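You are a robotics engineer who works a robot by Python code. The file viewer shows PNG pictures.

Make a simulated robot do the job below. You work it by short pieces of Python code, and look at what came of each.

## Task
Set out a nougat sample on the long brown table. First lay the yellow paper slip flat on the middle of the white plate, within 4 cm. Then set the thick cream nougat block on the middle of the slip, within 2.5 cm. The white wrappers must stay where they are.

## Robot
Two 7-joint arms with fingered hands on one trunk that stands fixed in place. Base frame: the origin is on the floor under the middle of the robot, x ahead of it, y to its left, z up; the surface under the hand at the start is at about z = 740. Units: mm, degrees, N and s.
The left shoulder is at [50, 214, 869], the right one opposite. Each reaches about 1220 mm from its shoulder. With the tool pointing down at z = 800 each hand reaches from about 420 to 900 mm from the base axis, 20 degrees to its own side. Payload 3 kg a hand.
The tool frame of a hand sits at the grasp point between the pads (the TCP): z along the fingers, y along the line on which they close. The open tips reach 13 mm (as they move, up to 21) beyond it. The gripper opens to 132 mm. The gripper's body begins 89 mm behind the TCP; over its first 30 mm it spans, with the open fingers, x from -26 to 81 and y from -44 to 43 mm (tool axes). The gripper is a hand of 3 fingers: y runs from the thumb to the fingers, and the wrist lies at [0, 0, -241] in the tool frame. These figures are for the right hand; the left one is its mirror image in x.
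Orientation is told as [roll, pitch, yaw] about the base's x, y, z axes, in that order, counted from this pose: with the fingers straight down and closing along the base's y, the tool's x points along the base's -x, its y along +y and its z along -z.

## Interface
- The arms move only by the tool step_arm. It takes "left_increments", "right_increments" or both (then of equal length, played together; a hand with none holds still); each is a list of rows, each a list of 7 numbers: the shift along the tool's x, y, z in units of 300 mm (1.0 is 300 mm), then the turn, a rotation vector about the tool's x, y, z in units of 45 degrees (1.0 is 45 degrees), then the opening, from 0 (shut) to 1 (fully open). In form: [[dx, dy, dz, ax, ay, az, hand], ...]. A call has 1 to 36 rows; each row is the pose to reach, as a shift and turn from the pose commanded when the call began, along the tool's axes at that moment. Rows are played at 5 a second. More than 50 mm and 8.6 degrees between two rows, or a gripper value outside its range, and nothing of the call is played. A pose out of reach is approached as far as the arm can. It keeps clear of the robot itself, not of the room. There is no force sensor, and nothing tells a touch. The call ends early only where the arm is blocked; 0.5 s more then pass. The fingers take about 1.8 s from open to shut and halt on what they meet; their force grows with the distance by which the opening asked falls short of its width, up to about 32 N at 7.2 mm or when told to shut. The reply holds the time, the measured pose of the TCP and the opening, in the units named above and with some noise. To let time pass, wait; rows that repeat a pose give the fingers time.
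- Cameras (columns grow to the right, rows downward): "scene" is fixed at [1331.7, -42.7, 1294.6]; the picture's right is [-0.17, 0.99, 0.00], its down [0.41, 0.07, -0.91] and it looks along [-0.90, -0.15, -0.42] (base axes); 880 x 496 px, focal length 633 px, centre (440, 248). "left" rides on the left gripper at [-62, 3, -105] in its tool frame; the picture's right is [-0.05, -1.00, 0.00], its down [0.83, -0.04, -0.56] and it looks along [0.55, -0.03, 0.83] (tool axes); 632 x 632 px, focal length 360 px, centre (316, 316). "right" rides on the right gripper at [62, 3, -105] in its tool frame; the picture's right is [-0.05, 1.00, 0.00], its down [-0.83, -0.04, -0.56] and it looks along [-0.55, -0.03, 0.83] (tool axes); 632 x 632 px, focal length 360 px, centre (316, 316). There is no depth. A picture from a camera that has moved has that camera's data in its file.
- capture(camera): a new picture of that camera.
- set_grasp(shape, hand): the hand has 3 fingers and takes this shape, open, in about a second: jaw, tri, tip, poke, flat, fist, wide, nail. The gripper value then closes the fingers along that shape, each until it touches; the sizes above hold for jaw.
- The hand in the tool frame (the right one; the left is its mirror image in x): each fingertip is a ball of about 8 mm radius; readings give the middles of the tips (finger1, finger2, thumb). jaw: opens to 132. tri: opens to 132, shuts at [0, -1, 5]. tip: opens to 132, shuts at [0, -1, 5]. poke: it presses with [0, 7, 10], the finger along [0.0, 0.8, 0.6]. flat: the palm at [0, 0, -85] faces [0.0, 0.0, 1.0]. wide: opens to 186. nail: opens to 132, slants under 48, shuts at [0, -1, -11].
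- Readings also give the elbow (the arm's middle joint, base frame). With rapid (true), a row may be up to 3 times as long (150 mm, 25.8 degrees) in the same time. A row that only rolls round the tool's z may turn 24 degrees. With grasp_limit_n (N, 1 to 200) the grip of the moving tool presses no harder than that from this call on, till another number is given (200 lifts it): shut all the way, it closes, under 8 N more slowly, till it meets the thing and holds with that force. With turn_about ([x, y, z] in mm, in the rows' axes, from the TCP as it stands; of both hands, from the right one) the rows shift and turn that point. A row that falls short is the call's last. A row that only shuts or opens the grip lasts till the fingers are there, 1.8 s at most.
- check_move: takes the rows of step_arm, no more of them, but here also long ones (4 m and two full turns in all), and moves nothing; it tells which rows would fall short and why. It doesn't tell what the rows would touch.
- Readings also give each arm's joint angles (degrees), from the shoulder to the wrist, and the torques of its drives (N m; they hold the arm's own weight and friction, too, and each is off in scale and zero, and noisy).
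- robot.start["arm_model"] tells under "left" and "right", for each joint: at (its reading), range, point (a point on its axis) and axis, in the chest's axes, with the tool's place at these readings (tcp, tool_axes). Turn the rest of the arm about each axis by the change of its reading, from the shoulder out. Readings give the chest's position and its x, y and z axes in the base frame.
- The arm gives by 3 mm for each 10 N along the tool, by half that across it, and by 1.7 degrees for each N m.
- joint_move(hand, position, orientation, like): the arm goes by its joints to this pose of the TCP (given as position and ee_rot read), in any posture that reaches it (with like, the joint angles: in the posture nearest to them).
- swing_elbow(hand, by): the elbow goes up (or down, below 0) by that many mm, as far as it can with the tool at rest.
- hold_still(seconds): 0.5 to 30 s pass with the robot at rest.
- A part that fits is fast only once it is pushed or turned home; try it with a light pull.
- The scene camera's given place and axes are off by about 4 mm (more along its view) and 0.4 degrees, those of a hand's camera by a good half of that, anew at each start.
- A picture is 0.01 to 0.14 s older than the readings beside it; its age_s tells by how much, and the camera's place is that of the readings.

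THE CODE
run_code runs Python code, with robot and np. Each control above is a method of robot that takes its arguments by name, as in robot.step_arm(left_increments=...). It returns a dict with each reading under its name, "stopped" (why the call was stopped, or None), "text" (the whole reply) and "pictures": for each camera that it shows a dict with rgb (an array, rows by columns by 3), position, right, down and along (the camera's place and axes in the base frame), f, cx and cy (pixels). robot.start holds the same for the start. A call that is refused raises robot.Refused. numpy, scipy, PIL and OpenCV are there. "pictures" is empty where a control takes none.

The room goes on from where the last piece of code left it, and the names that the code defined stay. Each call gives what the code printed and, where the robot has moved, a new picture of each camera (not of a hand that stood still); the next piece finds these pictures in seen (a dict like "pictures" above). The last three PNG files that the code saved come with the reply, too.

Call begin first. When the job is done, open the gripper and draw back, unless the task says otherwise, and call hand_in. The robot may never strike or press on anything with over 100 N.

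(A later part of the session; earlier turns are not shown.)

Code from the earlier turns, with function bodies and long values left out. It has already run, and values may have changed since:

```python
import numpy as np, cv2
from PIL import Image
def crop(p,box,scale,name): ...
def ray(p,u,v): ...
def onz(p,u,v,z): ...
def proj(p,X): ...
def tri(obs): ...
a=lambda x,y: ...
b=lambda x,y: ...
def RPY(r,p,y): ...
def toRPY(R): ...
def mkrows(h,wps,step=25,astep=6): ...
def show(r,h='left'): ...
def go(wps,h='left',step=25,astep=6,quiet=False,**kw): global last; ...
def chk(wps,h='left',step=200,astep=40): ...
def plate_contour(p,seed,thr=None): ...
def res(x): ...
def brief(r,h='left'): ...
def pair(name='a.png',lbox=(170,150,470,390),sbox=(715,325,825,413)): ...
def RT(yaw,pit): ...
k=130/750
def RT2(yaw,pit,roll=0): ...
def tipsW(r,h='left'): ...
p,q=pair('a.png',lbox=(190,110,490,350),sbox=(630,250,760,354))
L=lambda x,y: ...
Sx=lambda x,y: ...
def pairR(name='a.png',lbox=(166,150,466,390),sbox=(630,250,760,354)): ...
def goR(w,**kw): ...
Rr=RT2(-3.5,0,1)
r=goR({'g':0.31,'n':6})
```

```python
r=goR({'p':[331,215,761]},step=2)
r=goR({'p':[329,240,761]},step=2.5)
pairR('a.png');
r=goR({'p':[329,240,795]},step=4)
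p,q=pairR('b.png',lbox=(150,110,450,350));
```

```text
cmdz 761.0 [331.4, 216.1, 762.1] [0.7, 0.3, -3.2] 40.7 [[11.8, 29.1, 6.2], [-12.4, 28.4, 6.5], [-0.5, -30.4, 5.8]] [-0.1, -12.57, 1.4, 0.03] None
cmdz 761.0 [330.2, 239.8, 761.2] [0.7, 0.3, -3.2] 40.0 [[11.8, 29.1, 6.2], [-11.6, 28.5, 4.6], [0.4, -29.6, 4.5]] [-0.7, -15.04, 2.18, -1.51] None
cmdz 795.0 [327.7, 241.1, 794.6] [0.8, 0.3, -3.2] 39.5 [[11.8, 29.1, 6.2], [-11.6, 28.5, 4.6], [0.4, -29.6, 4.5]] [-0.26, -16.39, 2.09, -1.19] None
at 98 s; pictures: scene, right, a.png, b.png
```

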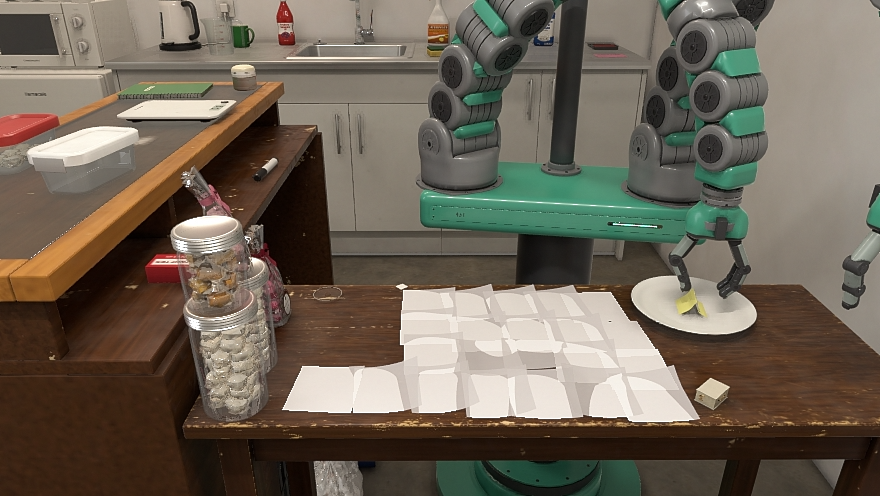

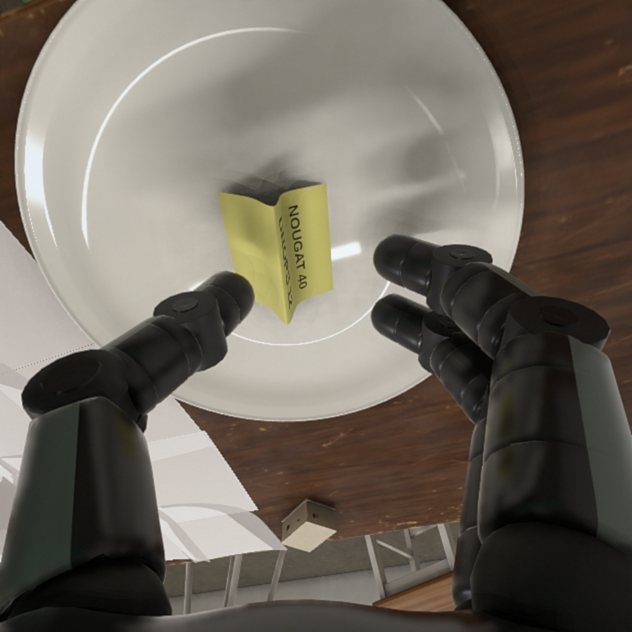

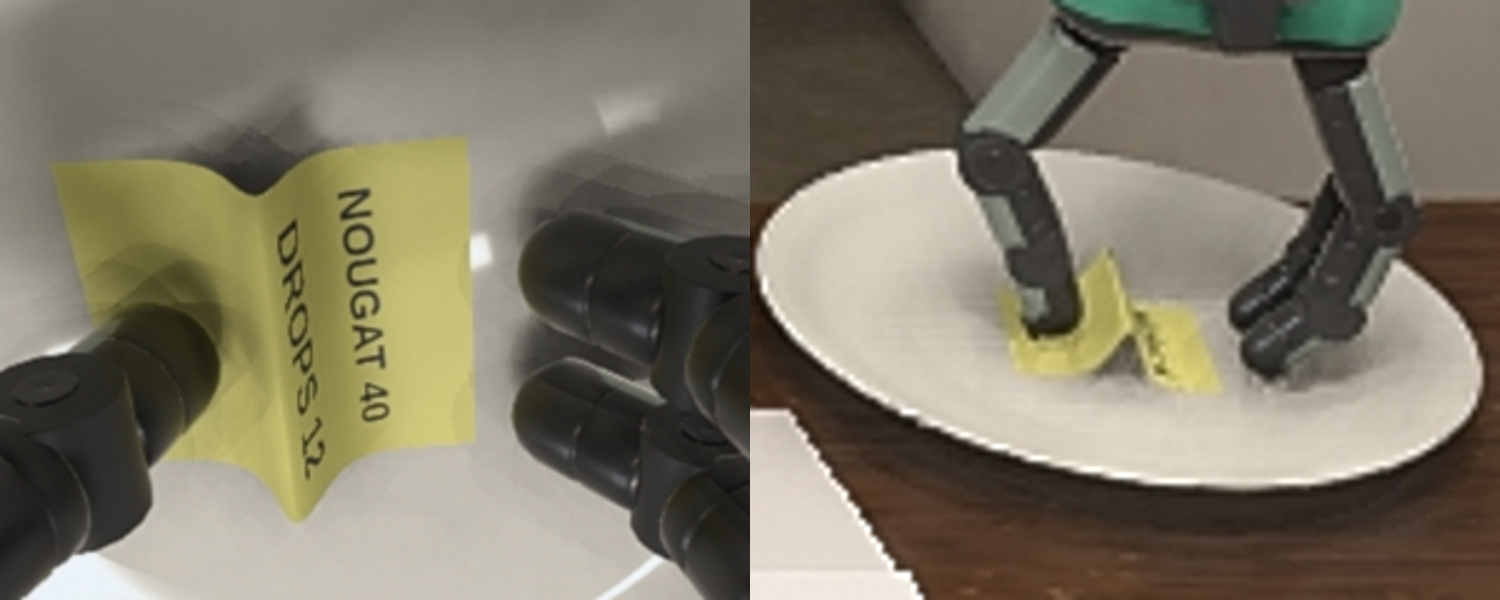

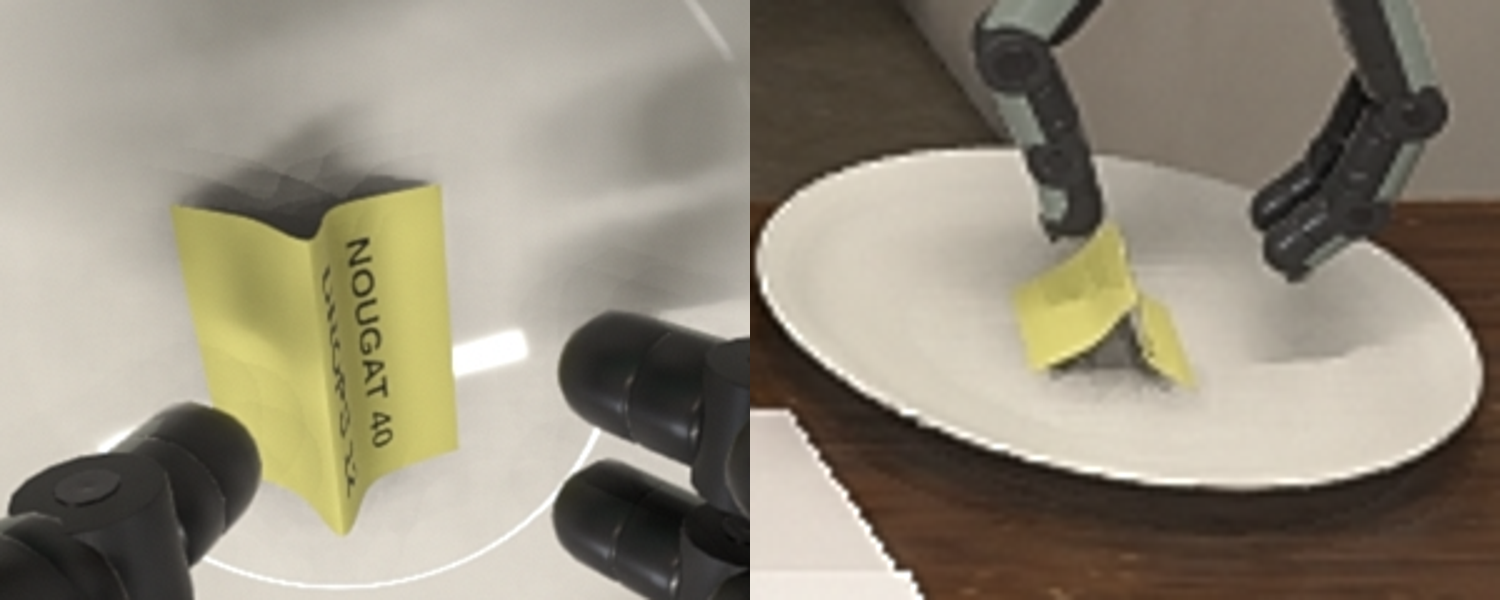

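```python
L=lambda x,y:(p,150+x*0.4,110+y*0.4)
Sx=lambda x,y:(q,630+(x-750)*k,250+y*k)
res_={}
for n,A_,B_ in [('far left',L(459,448),Sx(1196,389)),('near right',L(172,206),Sx(1011,290)),('far ridge',L(343,536),Sx(1133,302)),('near ridge',L(314,241),Sx(1112,222))]:
    res_[n]=tri([A_,B_]);print(n,res_[n])
mid=(res_['far ridge'][0]+res_['near ridge'][0])/2;d=res_['far ridge'][0]-res_['near ridge'][0];yw=np.degrees(np.arctan2(d[1],d[0]));print(mid,yw)
Rr=RT2(yw,0,0)
r=goR({'p':[mid[0],mid[1],797],'R':Rr,'g':0.0,'n':6})
r=robot.hold_still(seconds=1);brief(r,'right')
r=goR({'p':[mid[0],mid[1],786]},step=3)
pairR('a.png');
```

```text
far left (array([353.002, 247.081, 747.358]), [0.8, 0.8])
near right (array([301.857, 203.709, 747.525]), [0.9, 0.9])
far ridge (array([352.715, 225.592, 773.948]), [1.0, 1.0])
near ridge (array([302.714, 229.101, 773.809]), [1.2, 1.2])
[327.715 227.346 773.878] -4.013807594595768
cmdz 797.0 [326.8, 226.2, 796.4] [0.1, 0.1, -4.0] 0.8 [[12.4, 9.4, 4.7], [-11.7, 9.0, 4.4], [-0.2, -8.9, 4.6]] [-0.62, -15.86, 2.09, -1.29] None
cmdz 797.0 [326.8, 226.3, 796.5] [0.1, 0.1, -4.0] 0.0 [[11.4, 0.2, 2.3], [-12.3, 0.4, 2.0], [0.1, 2.2, -1.0]] [-0.65, -15.89, 2.25, -1.79] None
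cmdz 786.0 [328.1, 227.7, 785.9] [0.1, 0.0, -4.0] 0.0 [[11.4, 0.2, 2.3], [-12.3, 0.4, 2.0], [0.1, 2.2, -1.0]] [-0.98, -16.04, 2.39, -2.22] None
at 102 s; pictures: scene, right, a.png
```

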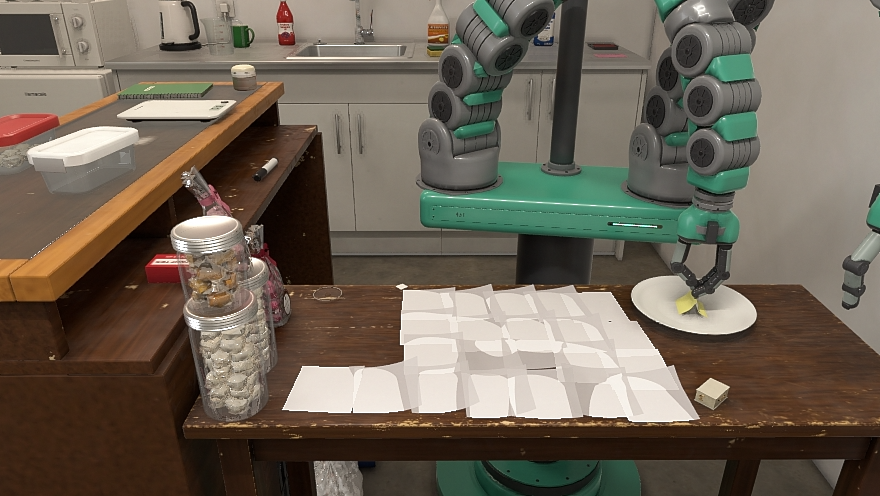

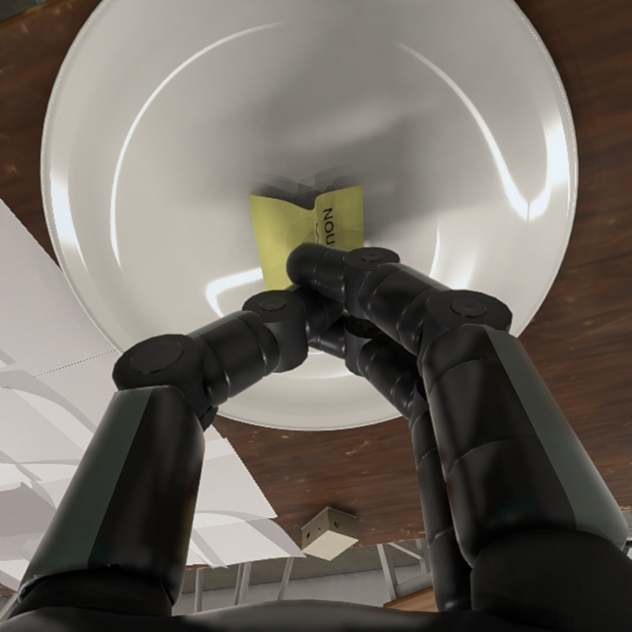

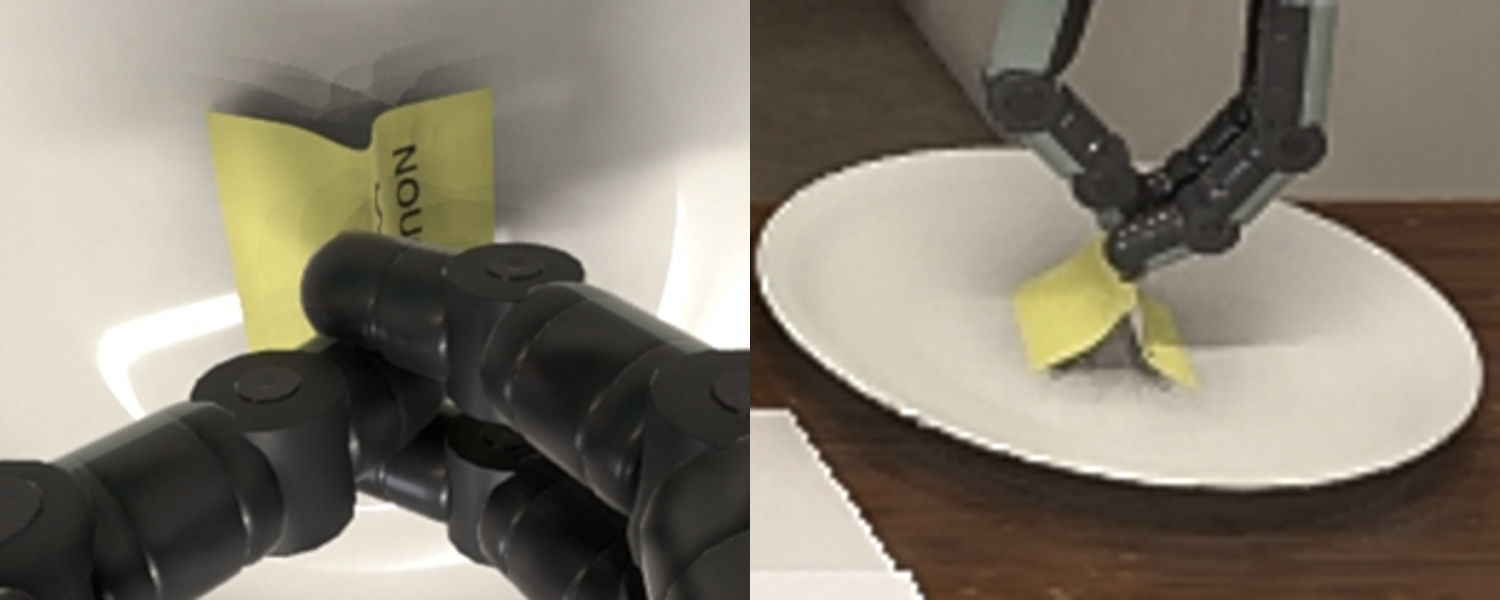

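```python
r=goR({'p':[mid[0],mid[1],778]},step=2)
pairR('a.png');
r=goR({'p':[mid[0],mid[1],773]},step=2)
pairR('b.png');
```

```text
cmdz 778.0 [327.9, 228.0, 778.4] [0.0, 0.1, -4.0] 0.0 [[11.4, 0.2, 2.3], [-12.3, 0.4, 2.0], [0.1, 2.2, -1.0]] [-0.43, -16.72, 2.14, -1.7] None
cmdz 773.0 [329.2, 227.3, 772.3] [0.0, 0.1, -4.0] 0.0 [[11.4, 0.2, 2.3], [-12.3, 0.4, 2.0], [0.1, 2.2, -1.0]] [-0.55, -16.64, 2.27, -1.79] None
at 104 s; pictures: scene, right, a.png, b.png
```

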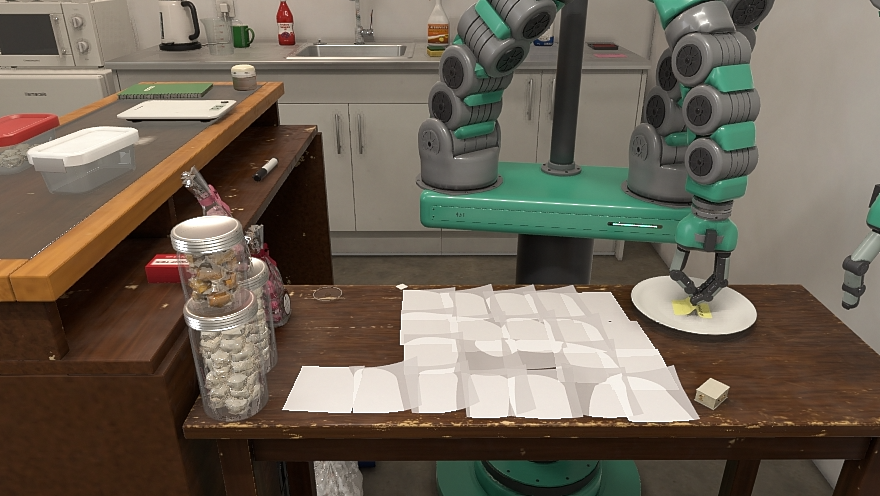

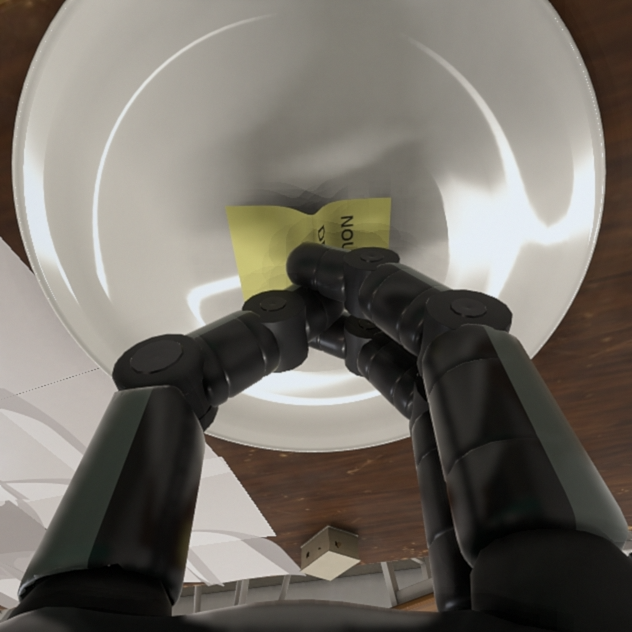

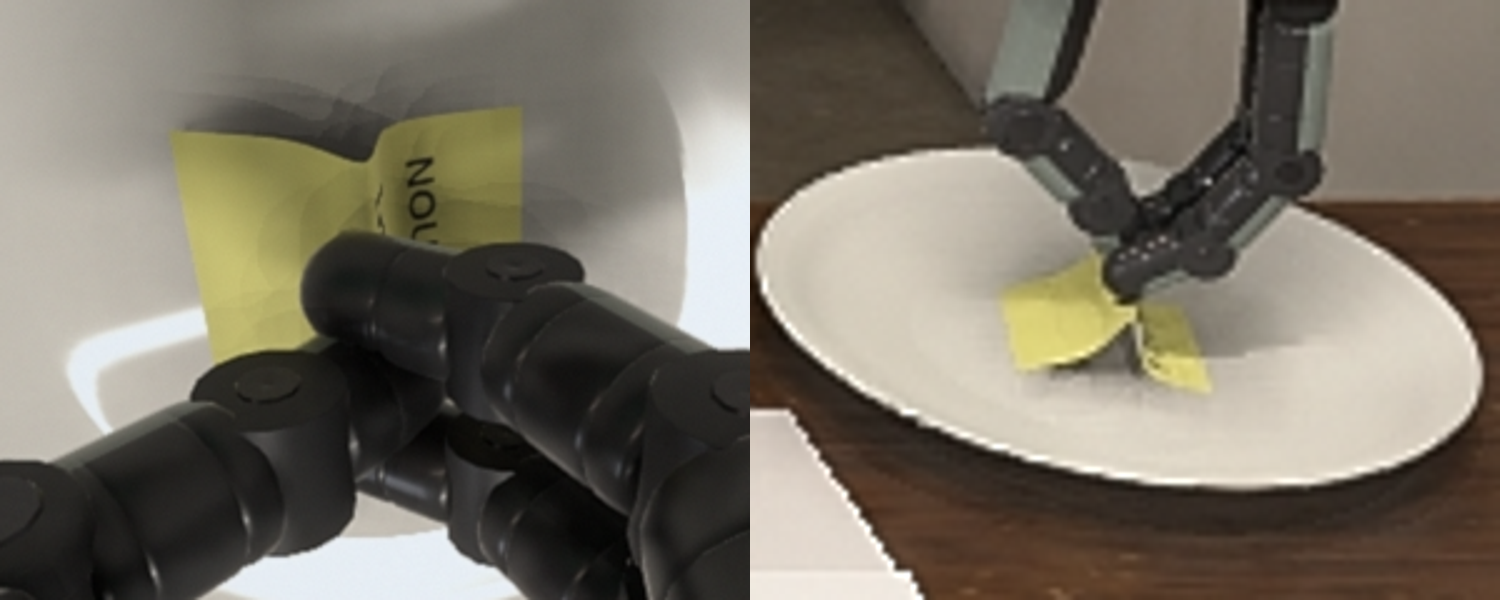

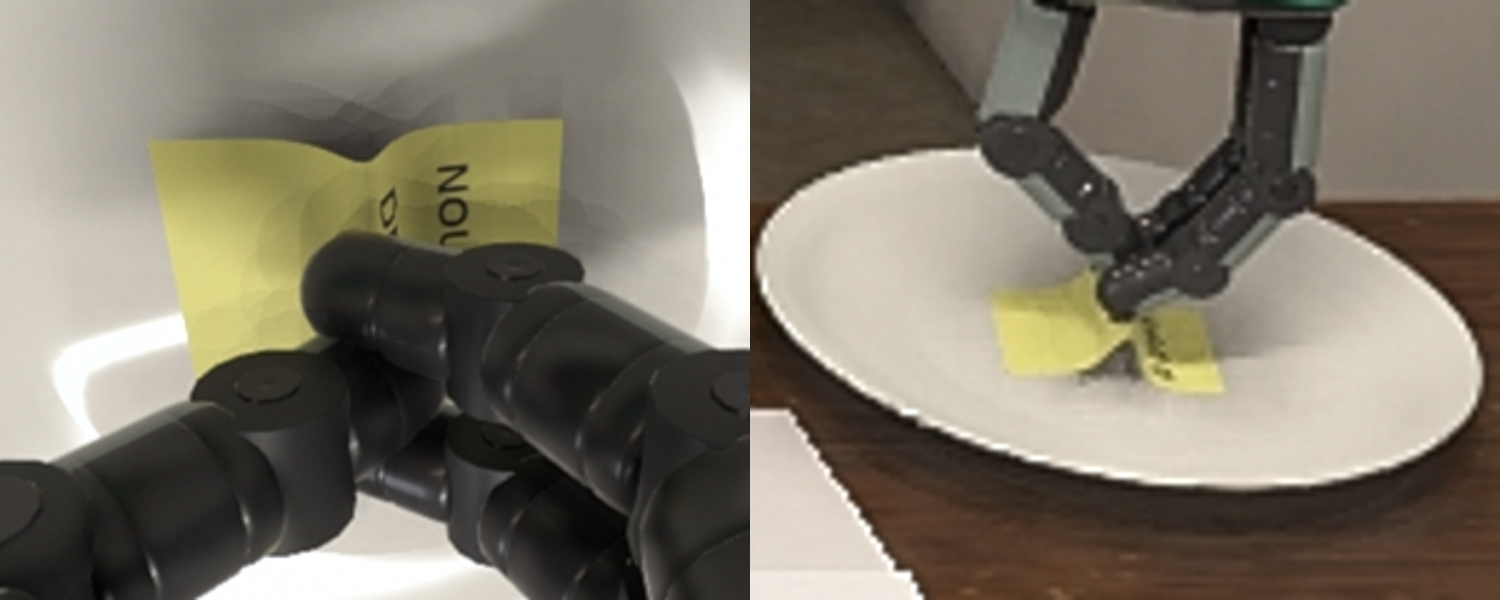

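```python
r=goR({'p':[mid[0],mid[1],767]},step=1.5)
pairR('a.png');
r=goR({'p':[mid[0],mid[1],762]},step=1.5)
pairR('b.png');
for z in (760,759,758,757):
    r=goR({'p':[mid[0],mid[1],z]},step=1.5)
pairR('c.png');
```

```text
cmdz 767.0 [327.7, 229.1, 767.1] [0.0, 0.1, -4.0] 0.0 [[11.4, 0.2, 2.3], [-12.2, -0.9, 2.5], [0.1, 2.2, -1.0]] [-0.87, -17.16, 1.54, -2.12] None
cmdz 762.0 [327.8, 226.5, 761.6] [0.0, 0.1, -4.0] 0.0 [[11.4, 0.2, 2.3], [-12.2, -0.9, 2.5], [0.1, 2.2, -1.0]] [-1.12, -16.47, 2.01, -1.91] None
cmdz 760.0 [328.0, 225.8, 758.8] [0.0, 0.1, -4.0] 0.0 [[11.4, 0.2, 2.3], [-12.2, -0.9, 2.5], [0.1, 2.2, -1.0]] [-0.39, -17.28, 1.93, -0.89] None
cmdz 759.0 [327.5, 228.1, 759.7] [0.0, 0.1, -4.0] 0.0 [[11.4, 0.2, 2.3], [-12.2, -0.9, 2.5], [0.1, 2.2, -1.0]] [-0.75, -16.11, 1.7, -1.32] None
cmdz 758.0 [327.4, 228.7, 757.1] [0.0, 0.1, -4.0] 0.0 [[11.4, 0.2, 2.3], [-12.2, -0.9, 2.5], [0.1, 2.2, -1.0]] [-0.97, -16.05, 2.1, -1.99] None
cmdz 757.0 [327.4, 228.9, 756.6] [0.1, 0.1, -4.0] 0.0 [[11.4, 0.2, 2.3], [-12.2, -0.9, 2.5], [0.1, 2.2, -1.0]] [-0.34, -13.67, 1.26, 1.12] None
at 108 s; pictures: scene, right, a.png, b.png, c.png
```

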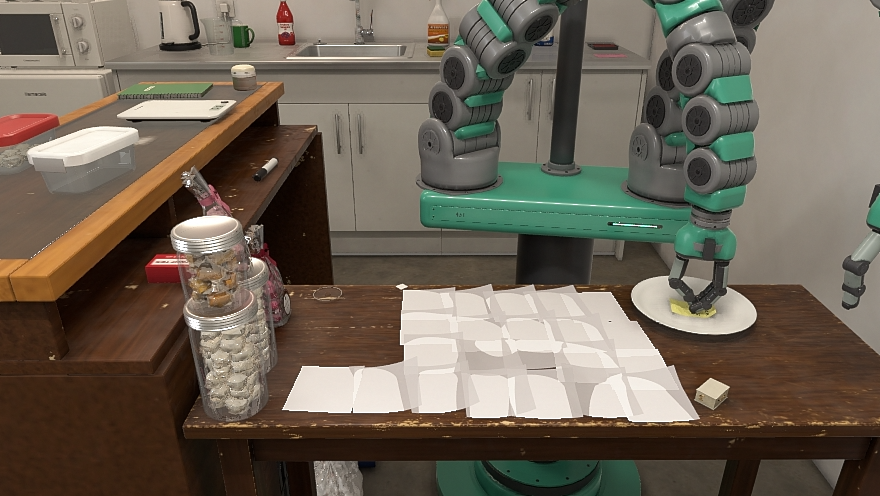

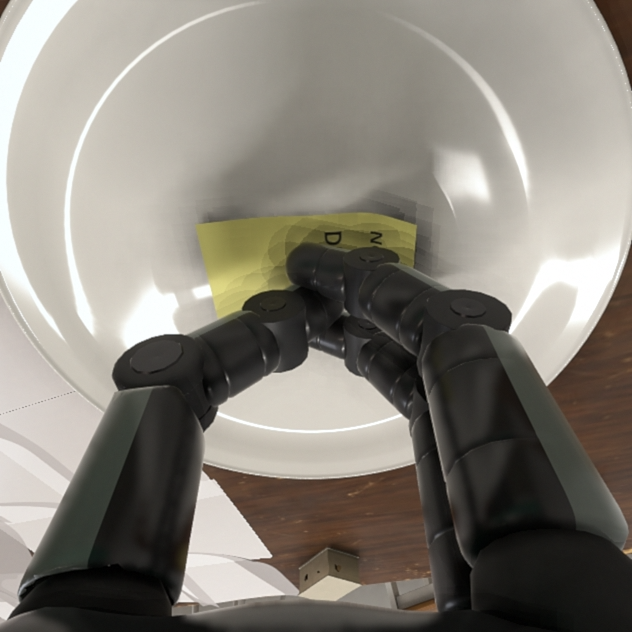

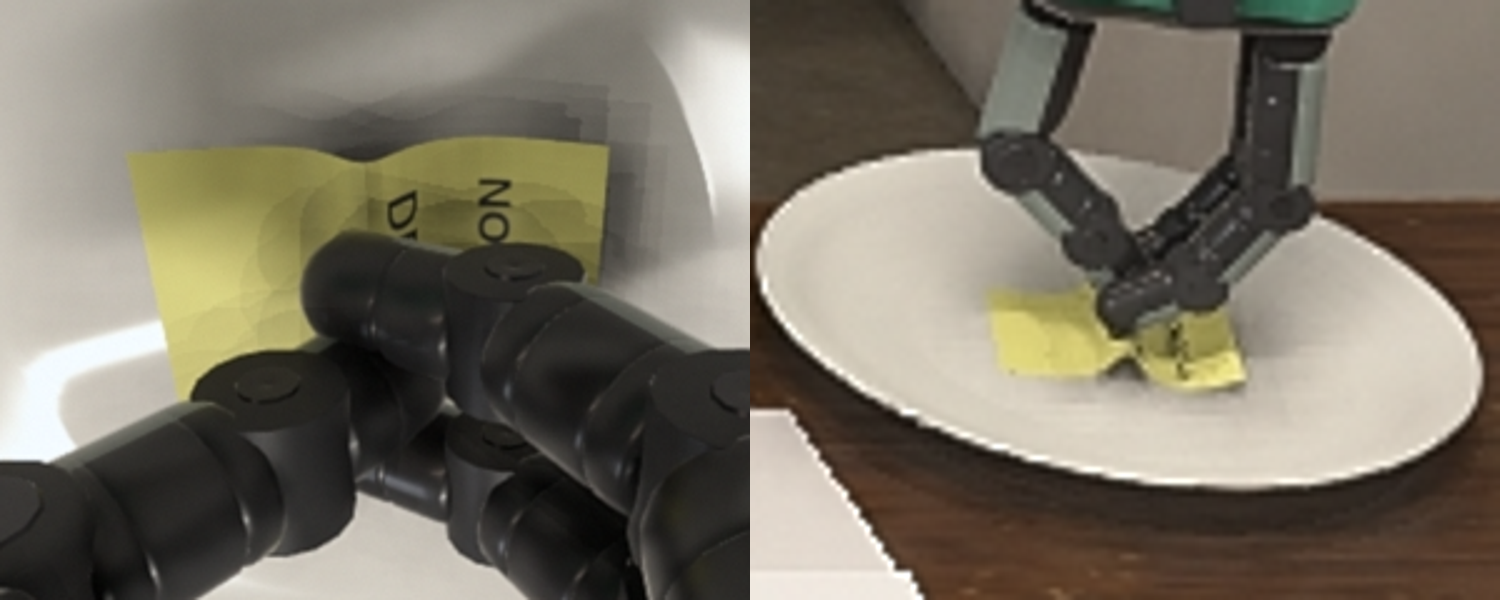

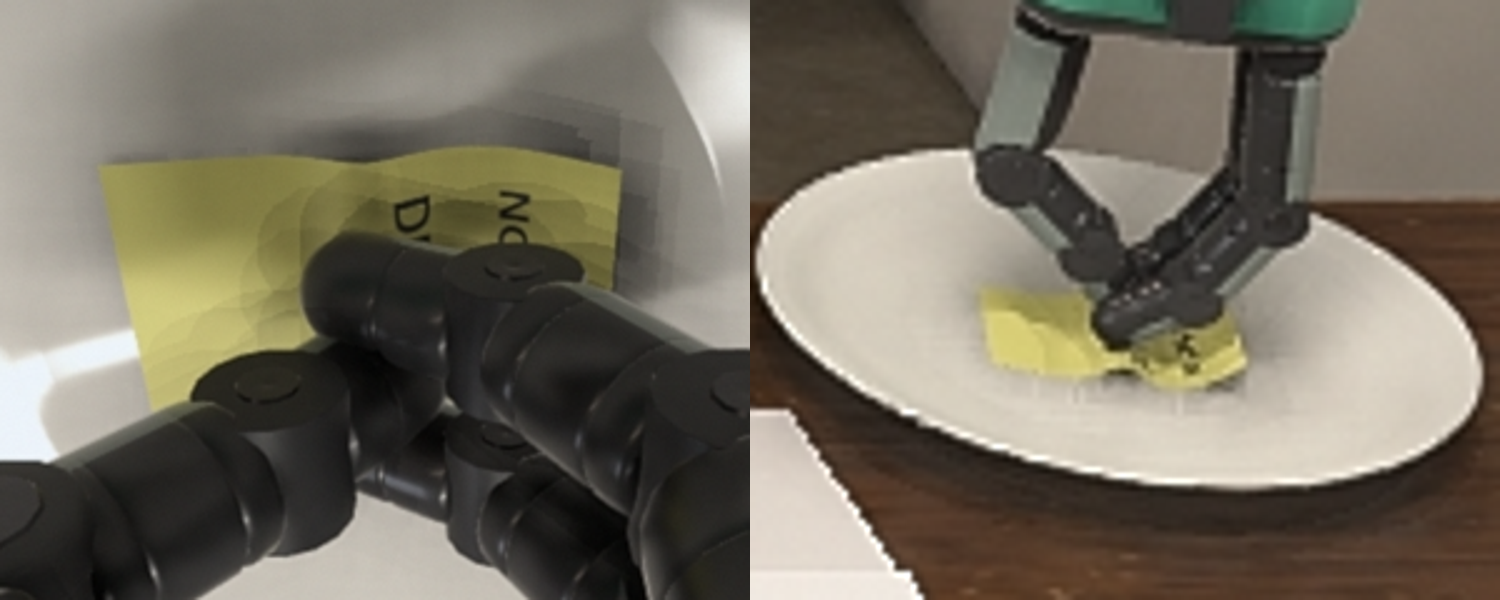

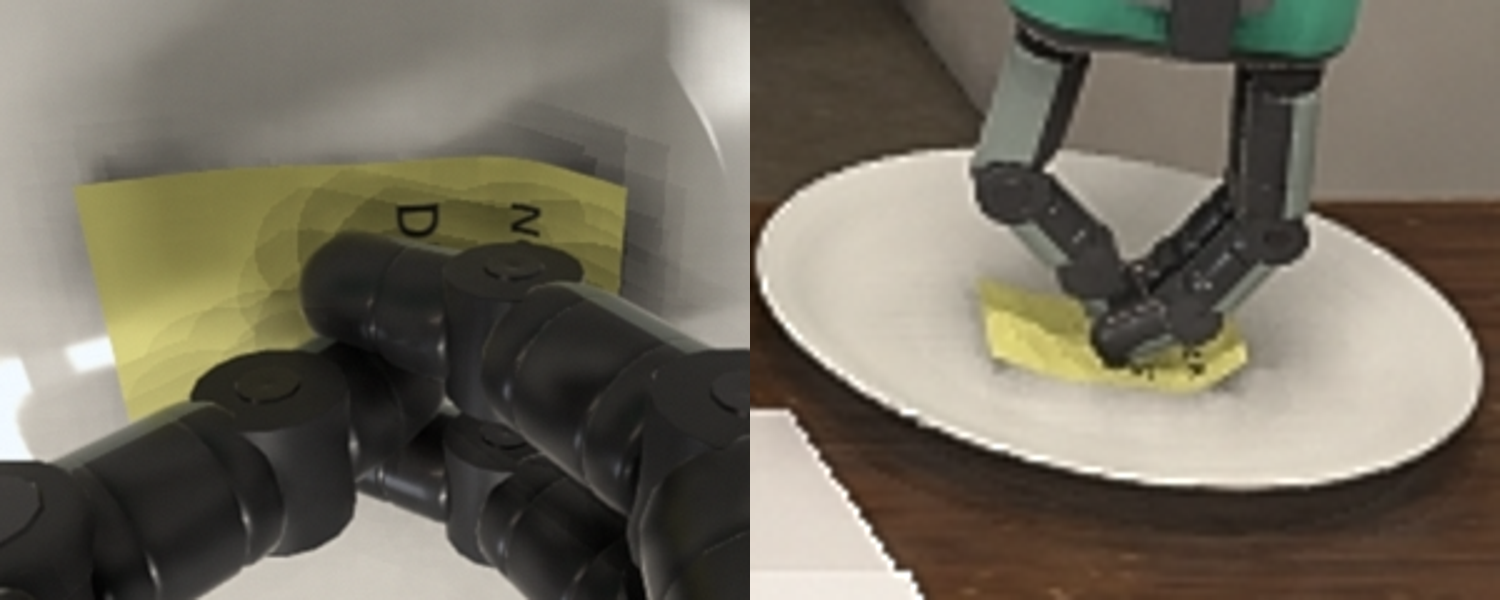

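```python
r=goR({'p':[mid[0],mid[1],754.5]},step=1.5)
r=robot.hold_still(seconds=4);brief(r,'right')
pairR('a.png');
r=goR({'p':[mid[0],mid[1],790]},step=3)
r=goR({'g':0.5,'p':[mid[0],mid[1],795],'n':5})
p,q=pairR('b.png',lbox=(166,110,466,350));
```

```text
cmdz 754.5 [327.5, 227.7, 758.6] [0.1, 0.0, -3.8] 0.0 [[12.2, -1.5, 2.5], [-12.2, -0.9, 2.5], [-0.2, 2.9, 0.7]] [-0.22, -4.06, 0.56, 7.8] None
cmdz 754.5 [327.4, 227.6, 758.4] [0.0, 0.0, -3.8] 0.0 [[12.1, -2.0, 1.1], [-12.2, -0.5, 1.6], [-0.2, 2.9, 0.7]] [-0.49, -4.47, 0.59, 6.13] None
cmdz 790.0 [327.8, 229.0, 789.3] [0.0, 0.1, -4.0] 0.0 [[12.5, -0.8, 1.8], [-12.2, -1.7, 1.8], [-0.2, 2.9, 0.7]] [-0.3, -16.08, 1.65, -1.28] None
cmdz 795.0 [328.8, 228.5, 794.7] [-0.1, 0.2, -4.0] 65.0 [[12.4, 40.1, 5.2], [-11.8, 39.7, 4.7], [0.6, -42.2, 3.4]] [-0.73, -16.07, 2.21, -2.27] None
at 119 s; pictures: scene, right, a.png, b.png
```

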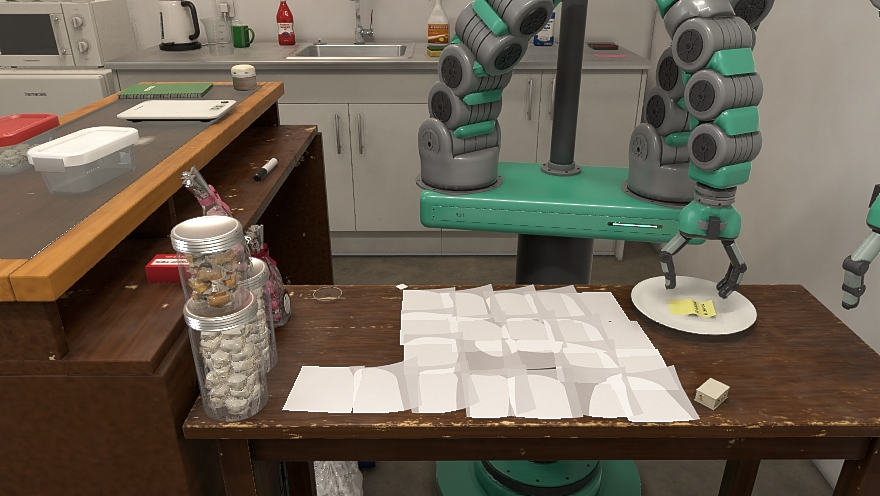

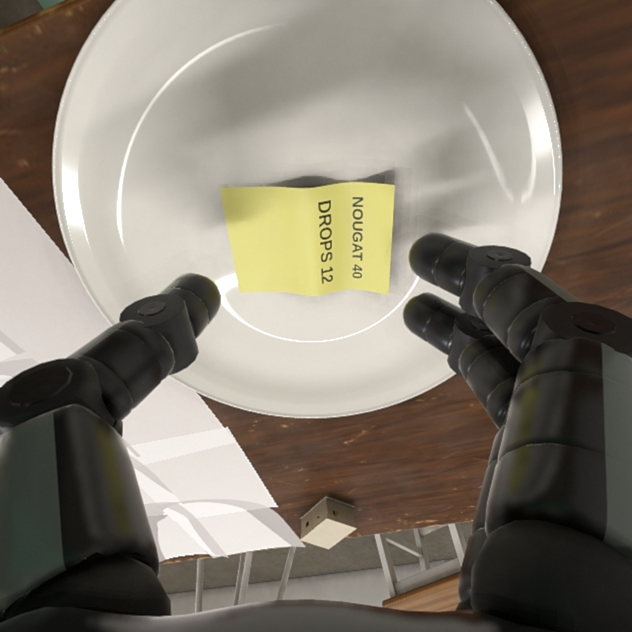

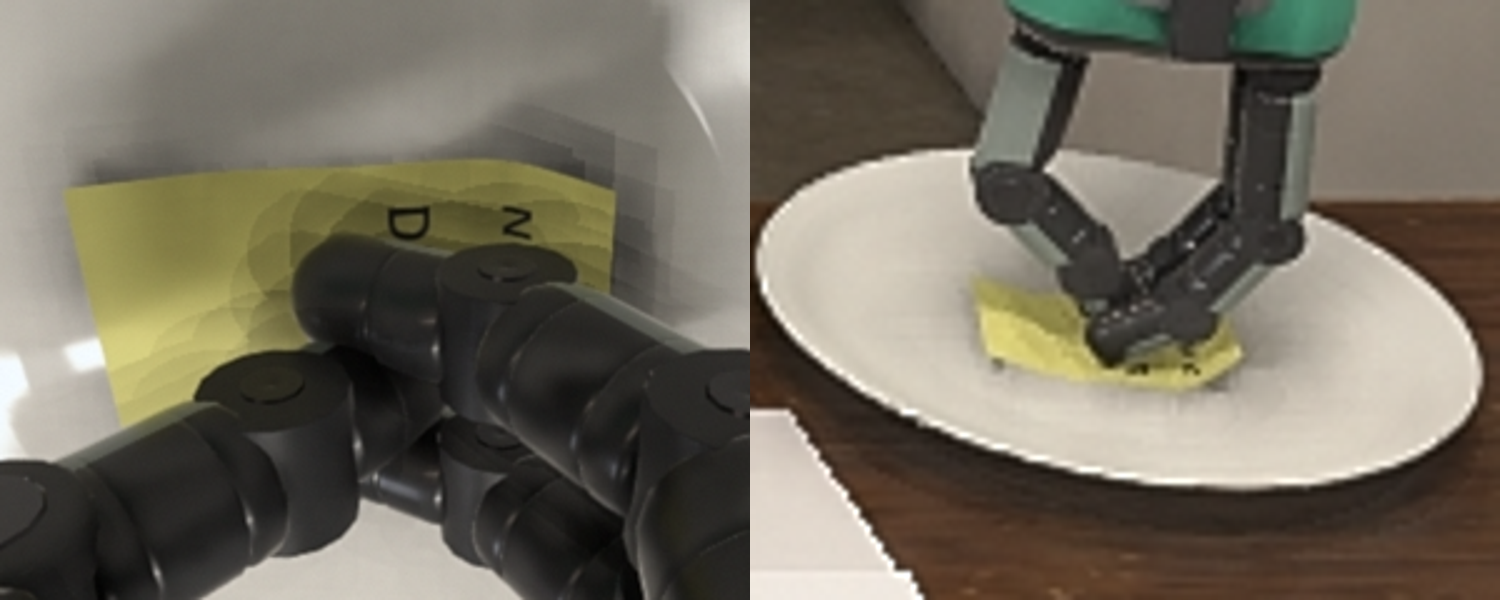

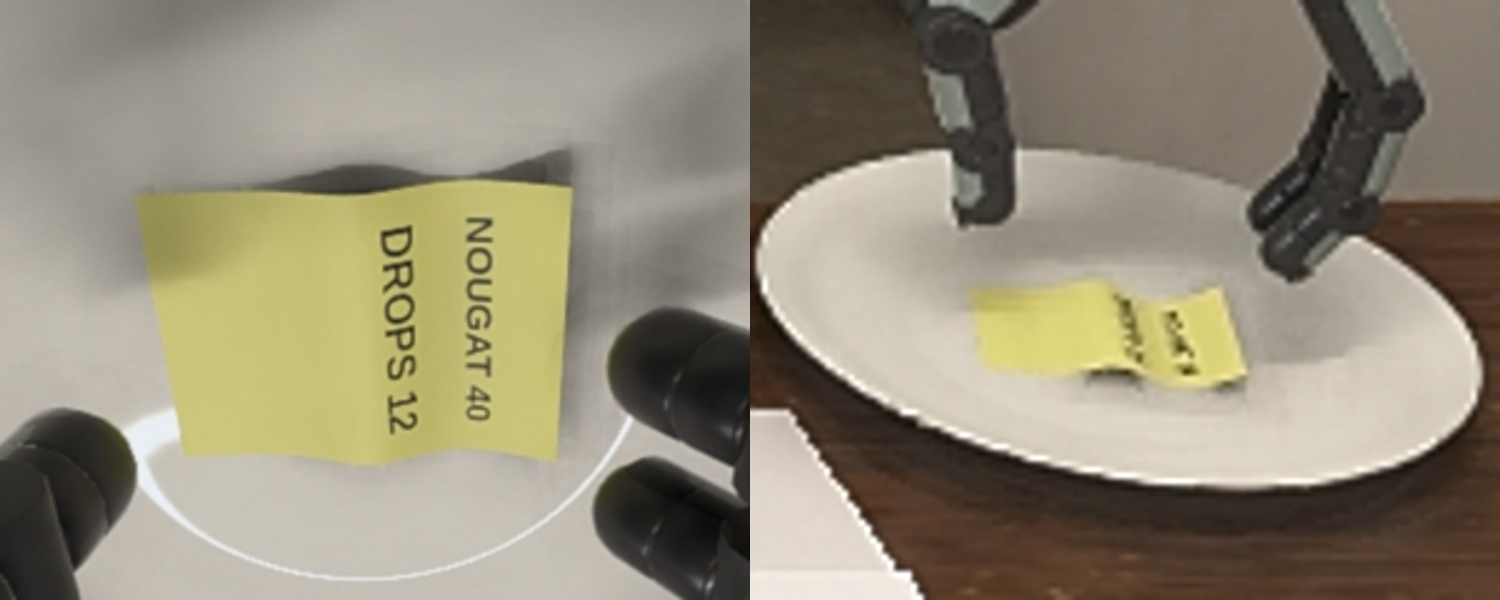

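```python
L=lambda x,y:(p,166+x*0.4,110+y*0.4)
Sx=lambda x,y:(q,630+(x-750)*k,250+y*k)
for n,A_,B_ in [('far left',L(556,461),Sx(1248,374)),('far right',L(184,455),Sx(982,367)),('near left',L(573,186),Sx(1222,287)),('near right',L(135,195),Sx(971,291)),('far ridge',L(370,464),Sx(1117,366)),('near ridge',L(350,195),Sx(1100,279)),('far valley',L(470,450),Sx(1190,388))]:
    res_[n]=tri([A_,B_]);print(n,res_[n])
```

```text
far left (array([356.019, 258.933, 755.419]), [0.4, 0.4])
far right (array([350.875, 187.523, 747.449]), [0.7, 0.7])
near left (array([306.164, 261.8  , 756.795]), [0.3, 0.3])
near right (array([301.812, 191.39 , 746.362]), [0.1, 0.1])
far ridge (array([353.797, 223.941, 753.218]), [0.7, 0.7])
near ridge (array([303.883, 227.396, 755.037]), [0.2, 0.2])
far valley (array([355.607, 243.818, 748.977]), [0.0, 0.0])
at 119 s; pictures: none, as the robot has not moved
```

```python
Rr=RT2(-4,0,-0.3)
r=goR({'p':[330,241.5,785],'R':Rr,'g':0.11,'n':5})
r=robot.hold_still(seconds=1.5);brief(r,'right')
r=goR({'p':[330,241.5,765]},step=3)
for z in (762,760,758.5):
    r=goR({'p':[330,241.5,z]},step=1.5)
pairR('a.png');
r=robot.hold_still(seconds=20);brief(r,'right')
r=goR({'p':[330,241.5,790]},step=3)
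r=goR({'g':0.5,'p':[mid[0],mid[1],795],'n':5})
p,q=pairR('b.png',lbox=(166,110,466,350));
```

```text
cmdz 785.0 [330.3, 241.6, 784.6] [-0.1, 0.2, -4.0] 15.8 [[11.8, 12.8, 4.2], [-11.5, 13.0, 3.7], [-0.2, -12.0, 2.0]] [-1.14, -16.29, 2.45, -2.29] None
cmdz 785.0 [330.3, 241.4, 784.6] [-0.5, -0.1, -3.9] 15.0 [[12.3, 14.7, 5.0], [-11.5, 14.7, 4.8], [0.3, -16.2, 4.1]] [-0.8, -16.56, 2.93, -1.79] None
cmdz 765.0 [329.5, 241.2, 764.4] [-0.5, -0.1, -3.9] 15.0 [[12.3, 14.7, 5.0], [-11.5, 14.7, 4.8], [0.3, -16.2, 4.1]] [-1.24, -17.1, 2.16, -2.03] None
cmdz 762.0 [331.1, 241.9, 761.7] [-0.5, -0.1, -3.9] 15.0 [[12.3, 14.7, 5.0], [-11.5, 14.7, 4.8], [0.3, -16.2, 4.1]] [-0.35, -16.68, 2.23, -1.67] None
cmdz 760.0 [329.7, 243.3, 760.2] [-0.5, -0.1, -3.9] 15.1 [[12.3, 14.7, 5.0], [-11.5, 14.7, 4.8], [0.3, -16.2, 4.1]] [-0.06, -13.21, 1.7, 0.59] None
cmdz 758.5 [329.7, 243.5, 760.0] [-0.5, -0.1, -3.9] 15.4 [[12.3, 14.7, 5.0], [-11.5, 14.7, 4.8], [0.3, -16.2, 4.1]] [-0.62, -5.19, 1.62, 3.63] None
cmdz 758.5 [329.9, 243.8, 760.3] [-0.4, -0.1, -3.9] 14.7 [[12.3, 14.7, 5.0], [-11.5, 14.7, 4.8], [0.3, -16.2, 4.1]] [-0.59, -2.57, 0.7, 7.78] None
cmdz 790.0 [331.2, 240.9, 790.0] [-0.5, -0.1, -3.9] 12.8 [[12.2, 14.8, 6.5], [-12.2, 15.0, 5.7], [0.4, -17.6, 3.3]] [-0.51, -16.34, 2.6, -1.41] None
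cmdz 795.0 [327.5, 227.0, 793.5] [-0.5, -0.1, -3.9] 61.4 [[12.8, 38.7, 5.2], [-12.1, 38.9, 5.2], [0.3, -39.8, 3.9]] [0.06, -16.12, 1.91, -1.12] None
at 150 s; pictures: scene, right, a.png, b.png
```

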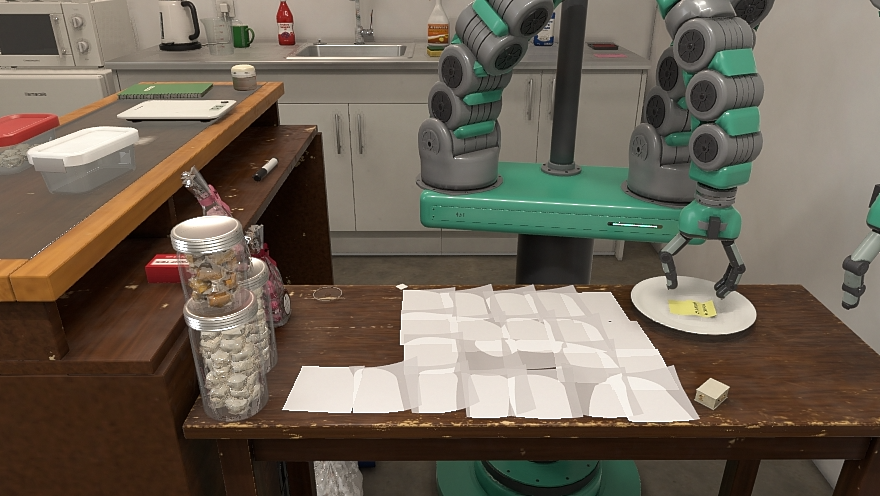

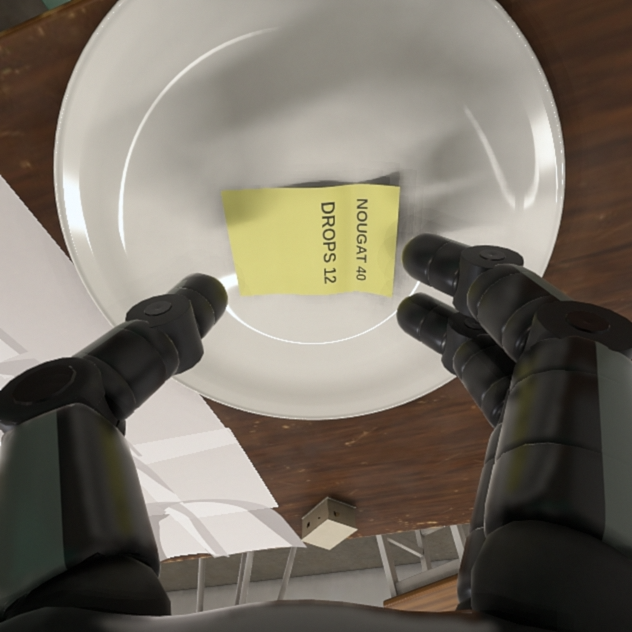

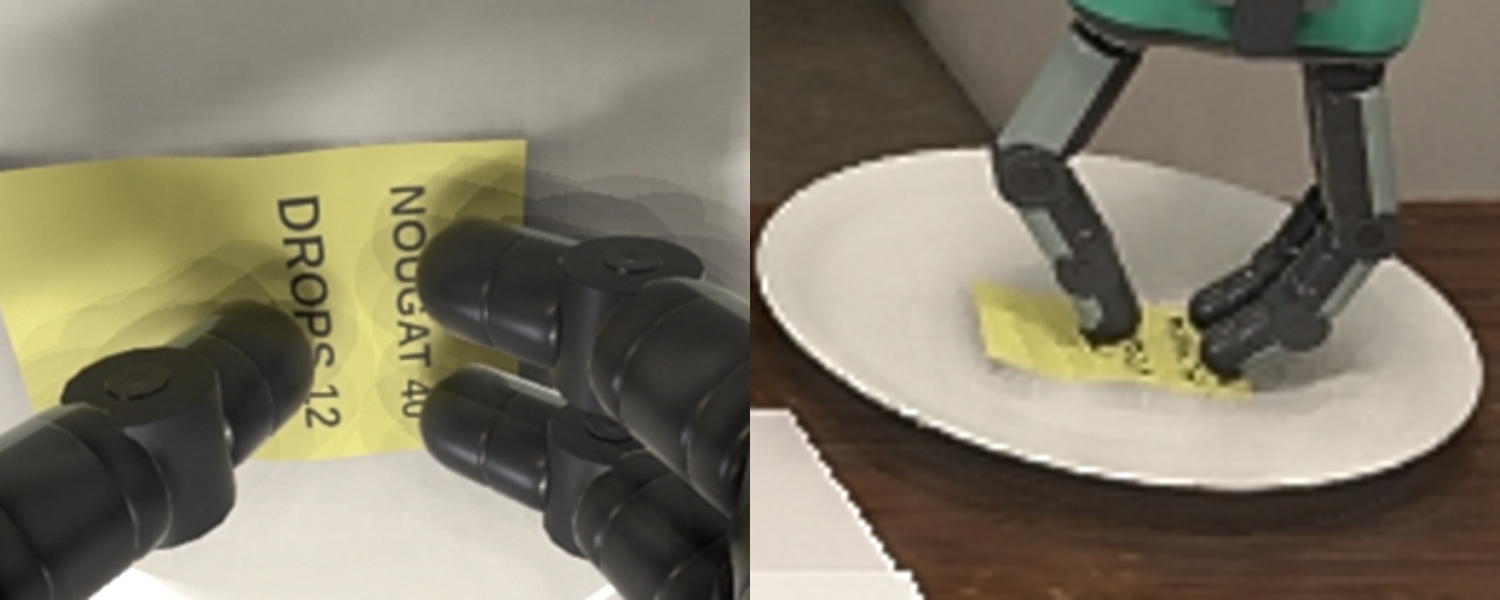

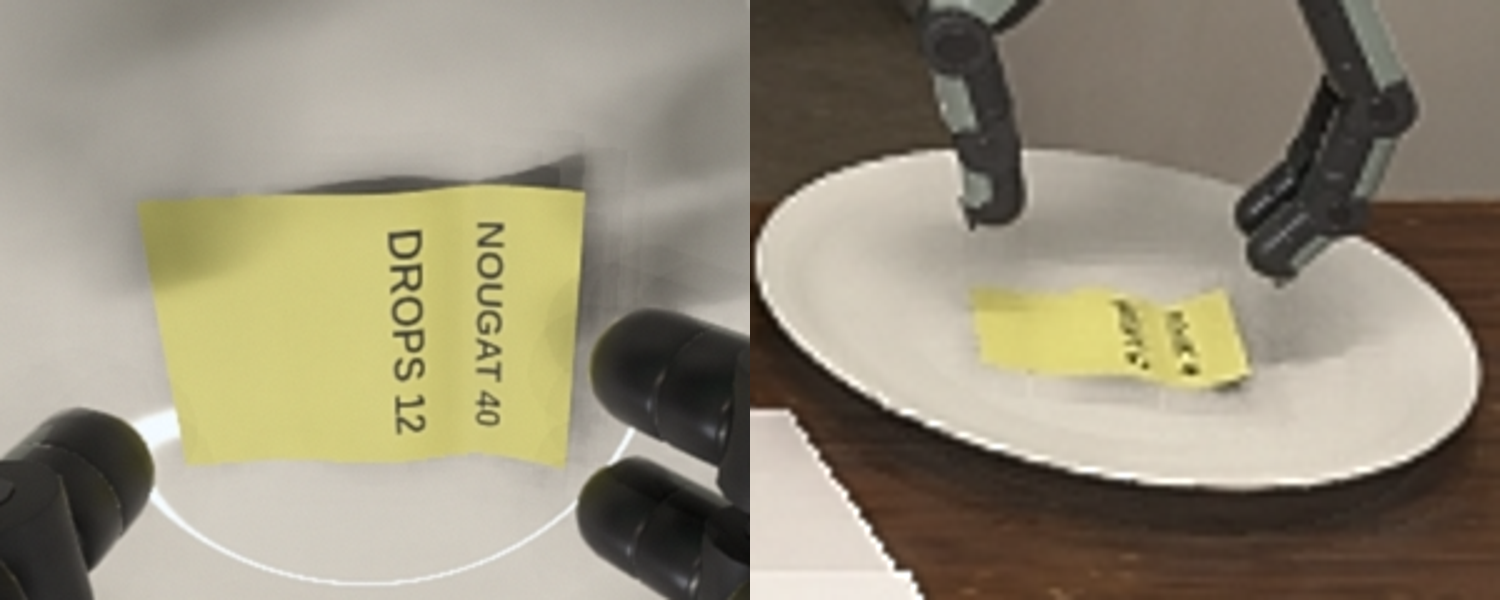

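```python
L=lambda x,y:(p,166+x*0.4,110+y*0.4)
Sx=lambda x,y:(q,630+(x-750)*k,250+y*k)
for n,A_,B_ in [('far left',L(564,467),Sx(1251,375)),('far right',L(187,464),Sx(982,367)),('near left',L(585,192),Sx(1227,290)),('near right',L(138,202),Sx(971,291)),('far ridge',L(380,461),Sx(1121,373)),('near ridge',L(360,192),Sx(1103,287)),('far valley',L(470,453),Sx(1190,389))]:
    res_[n]=tri([A_,B_]);print(n,res_[n])
r=goR({'p':[330,251,785],'R':Rr,'g':0.025,'n':5})
r=robot.hold_still(seconds=2);brief(r,'right')
r=goR({'p':[330,251,765]},step=3)
for z in (762,760,758):
    r=goR({'p':[330,251,z]},step=1.5)
print(tipsW(r,'right'))
pairR('a.png');
r=robot.hold_still(seconds=10);brief(r,'right')
r=goR({'p':[330,251,790]},step=3)
r=goR({'g':0.5,'p':[mid[0],mid[1],795],'n':5})
p,q=pairR('b.png',lbox=(166,110,466,350));
```

```text
far left (array([354.914, 260.258, 754.579]), [0.5, 0.5])
far right (array([350.399, 187.688, 747.165]), [0.8, 0.8])
near left (array([305.053, 263.733, 755.334]), [0.3, 0.3])
near right (array([300.647, 191.649, 745.743]), [0.1, 0.1])
far ridge (array([352.269, 225.8  , 750.167]), [0.7, 0.7])
near ridge (array([301.989, 229.067, 751.408]), [0.1, 0.1])
far valley (array([354.098, 244.034, 747.79 ]), [0.2, 0.2])
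cmdz 785.0 [329.2, 250.7, 782.6] [-0.6, 0.0, -3.9] 19.8 [[13.0, 18.9, 5.3], [-11.8, 18.7, 5.2], [0.1, -18.1, 3.5]] [-1.11, -17.33, 2.85, -2.33] None
cmdz 785.0 [329.2, 250.8, 782.8] [-0.5, -0.1, -3.9] 2.6 [[11.8, 9.7, 5.3], [-11.9, 9.6, 4.6], [0.8, -10.8, 3.7]] [-0.75, -16.89, 1.84, -1.42] None
cmdz 765.0 [330.3, 253.1, 763.6] [-0.6, -0.1, -3.9] 2.6 [[11.8, 9.7, 5.3], [-11.9, 9.6, 4.6], [0.8, -10.8, 3.7]] [-0.89, -17.14, 1.82, -1.61] None
cmdz 762.0 [330.0, 251.9, 761.9] [-0.5, -0.1, -3.9] 2.6 [[11.8, 9.7, 5.3], [-11.9, 9.6, 4.6], [0.8, -10.8, 3.7]] [-0.86, -17.25, 1.59, -1.48] None
cmdz 760.0 [331.7, 251.5, 760.7] [-0.6, 0.0, -3.9] 3.0 [[11.8, 9.7, 5.3], [-11.9, 9.6, 4.6], [0.8, -10.8, 3.7]] [-0.06, -10.16, 1.14, 1.34] None
cmdz 758.0 [331.2, 251.5, 760.6] [-0.6, -0.1, -3.9] 3.3 [[11.8, 9.7, 5.3], [-11.9, 9.6, 4.6], [0.8, -10.8, 3.7]] [-1.76, -4.04, 0.62, 4.85] None
[[320.093 261.924 755.178]
 [343.73  260.219 755.92 ]
 [329.671 240.741 757.012]]
cmdz 758.0 [330.6, 251.6, 759.4] [-0.5, 0.0, -3.9] 3.7 [[11.8, 9.7, 5.3], [-11.7, 9.1, 5.5], [0.8, -10.8, 3.7]] [-0.82, -3.5, 0.42, 6.43] None
cmdz 790.0 [329.8, 251.6, 791.0] [-0.5, -0.1, -3.9] 4.7 [[11.8, 9.7, 5.3], [-11.7, 9.1, 5.5], [0.8, -10.8, 3.7]] [-0.45, -16.57, 1.88, -1.68] None
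cmdz 795.0 [328.3, 228.5, 795.5] [-0.5, -0.1, -3.9] 58.0 [[12.2, 37.6, 5.4], [-12.0, 36.7, 5.2], [0.1, -37.9, 4.1]] [-0.66, -16.6, 1.57, -2.2] None
at 171 s; pictures: scene, a.png, b.png
```

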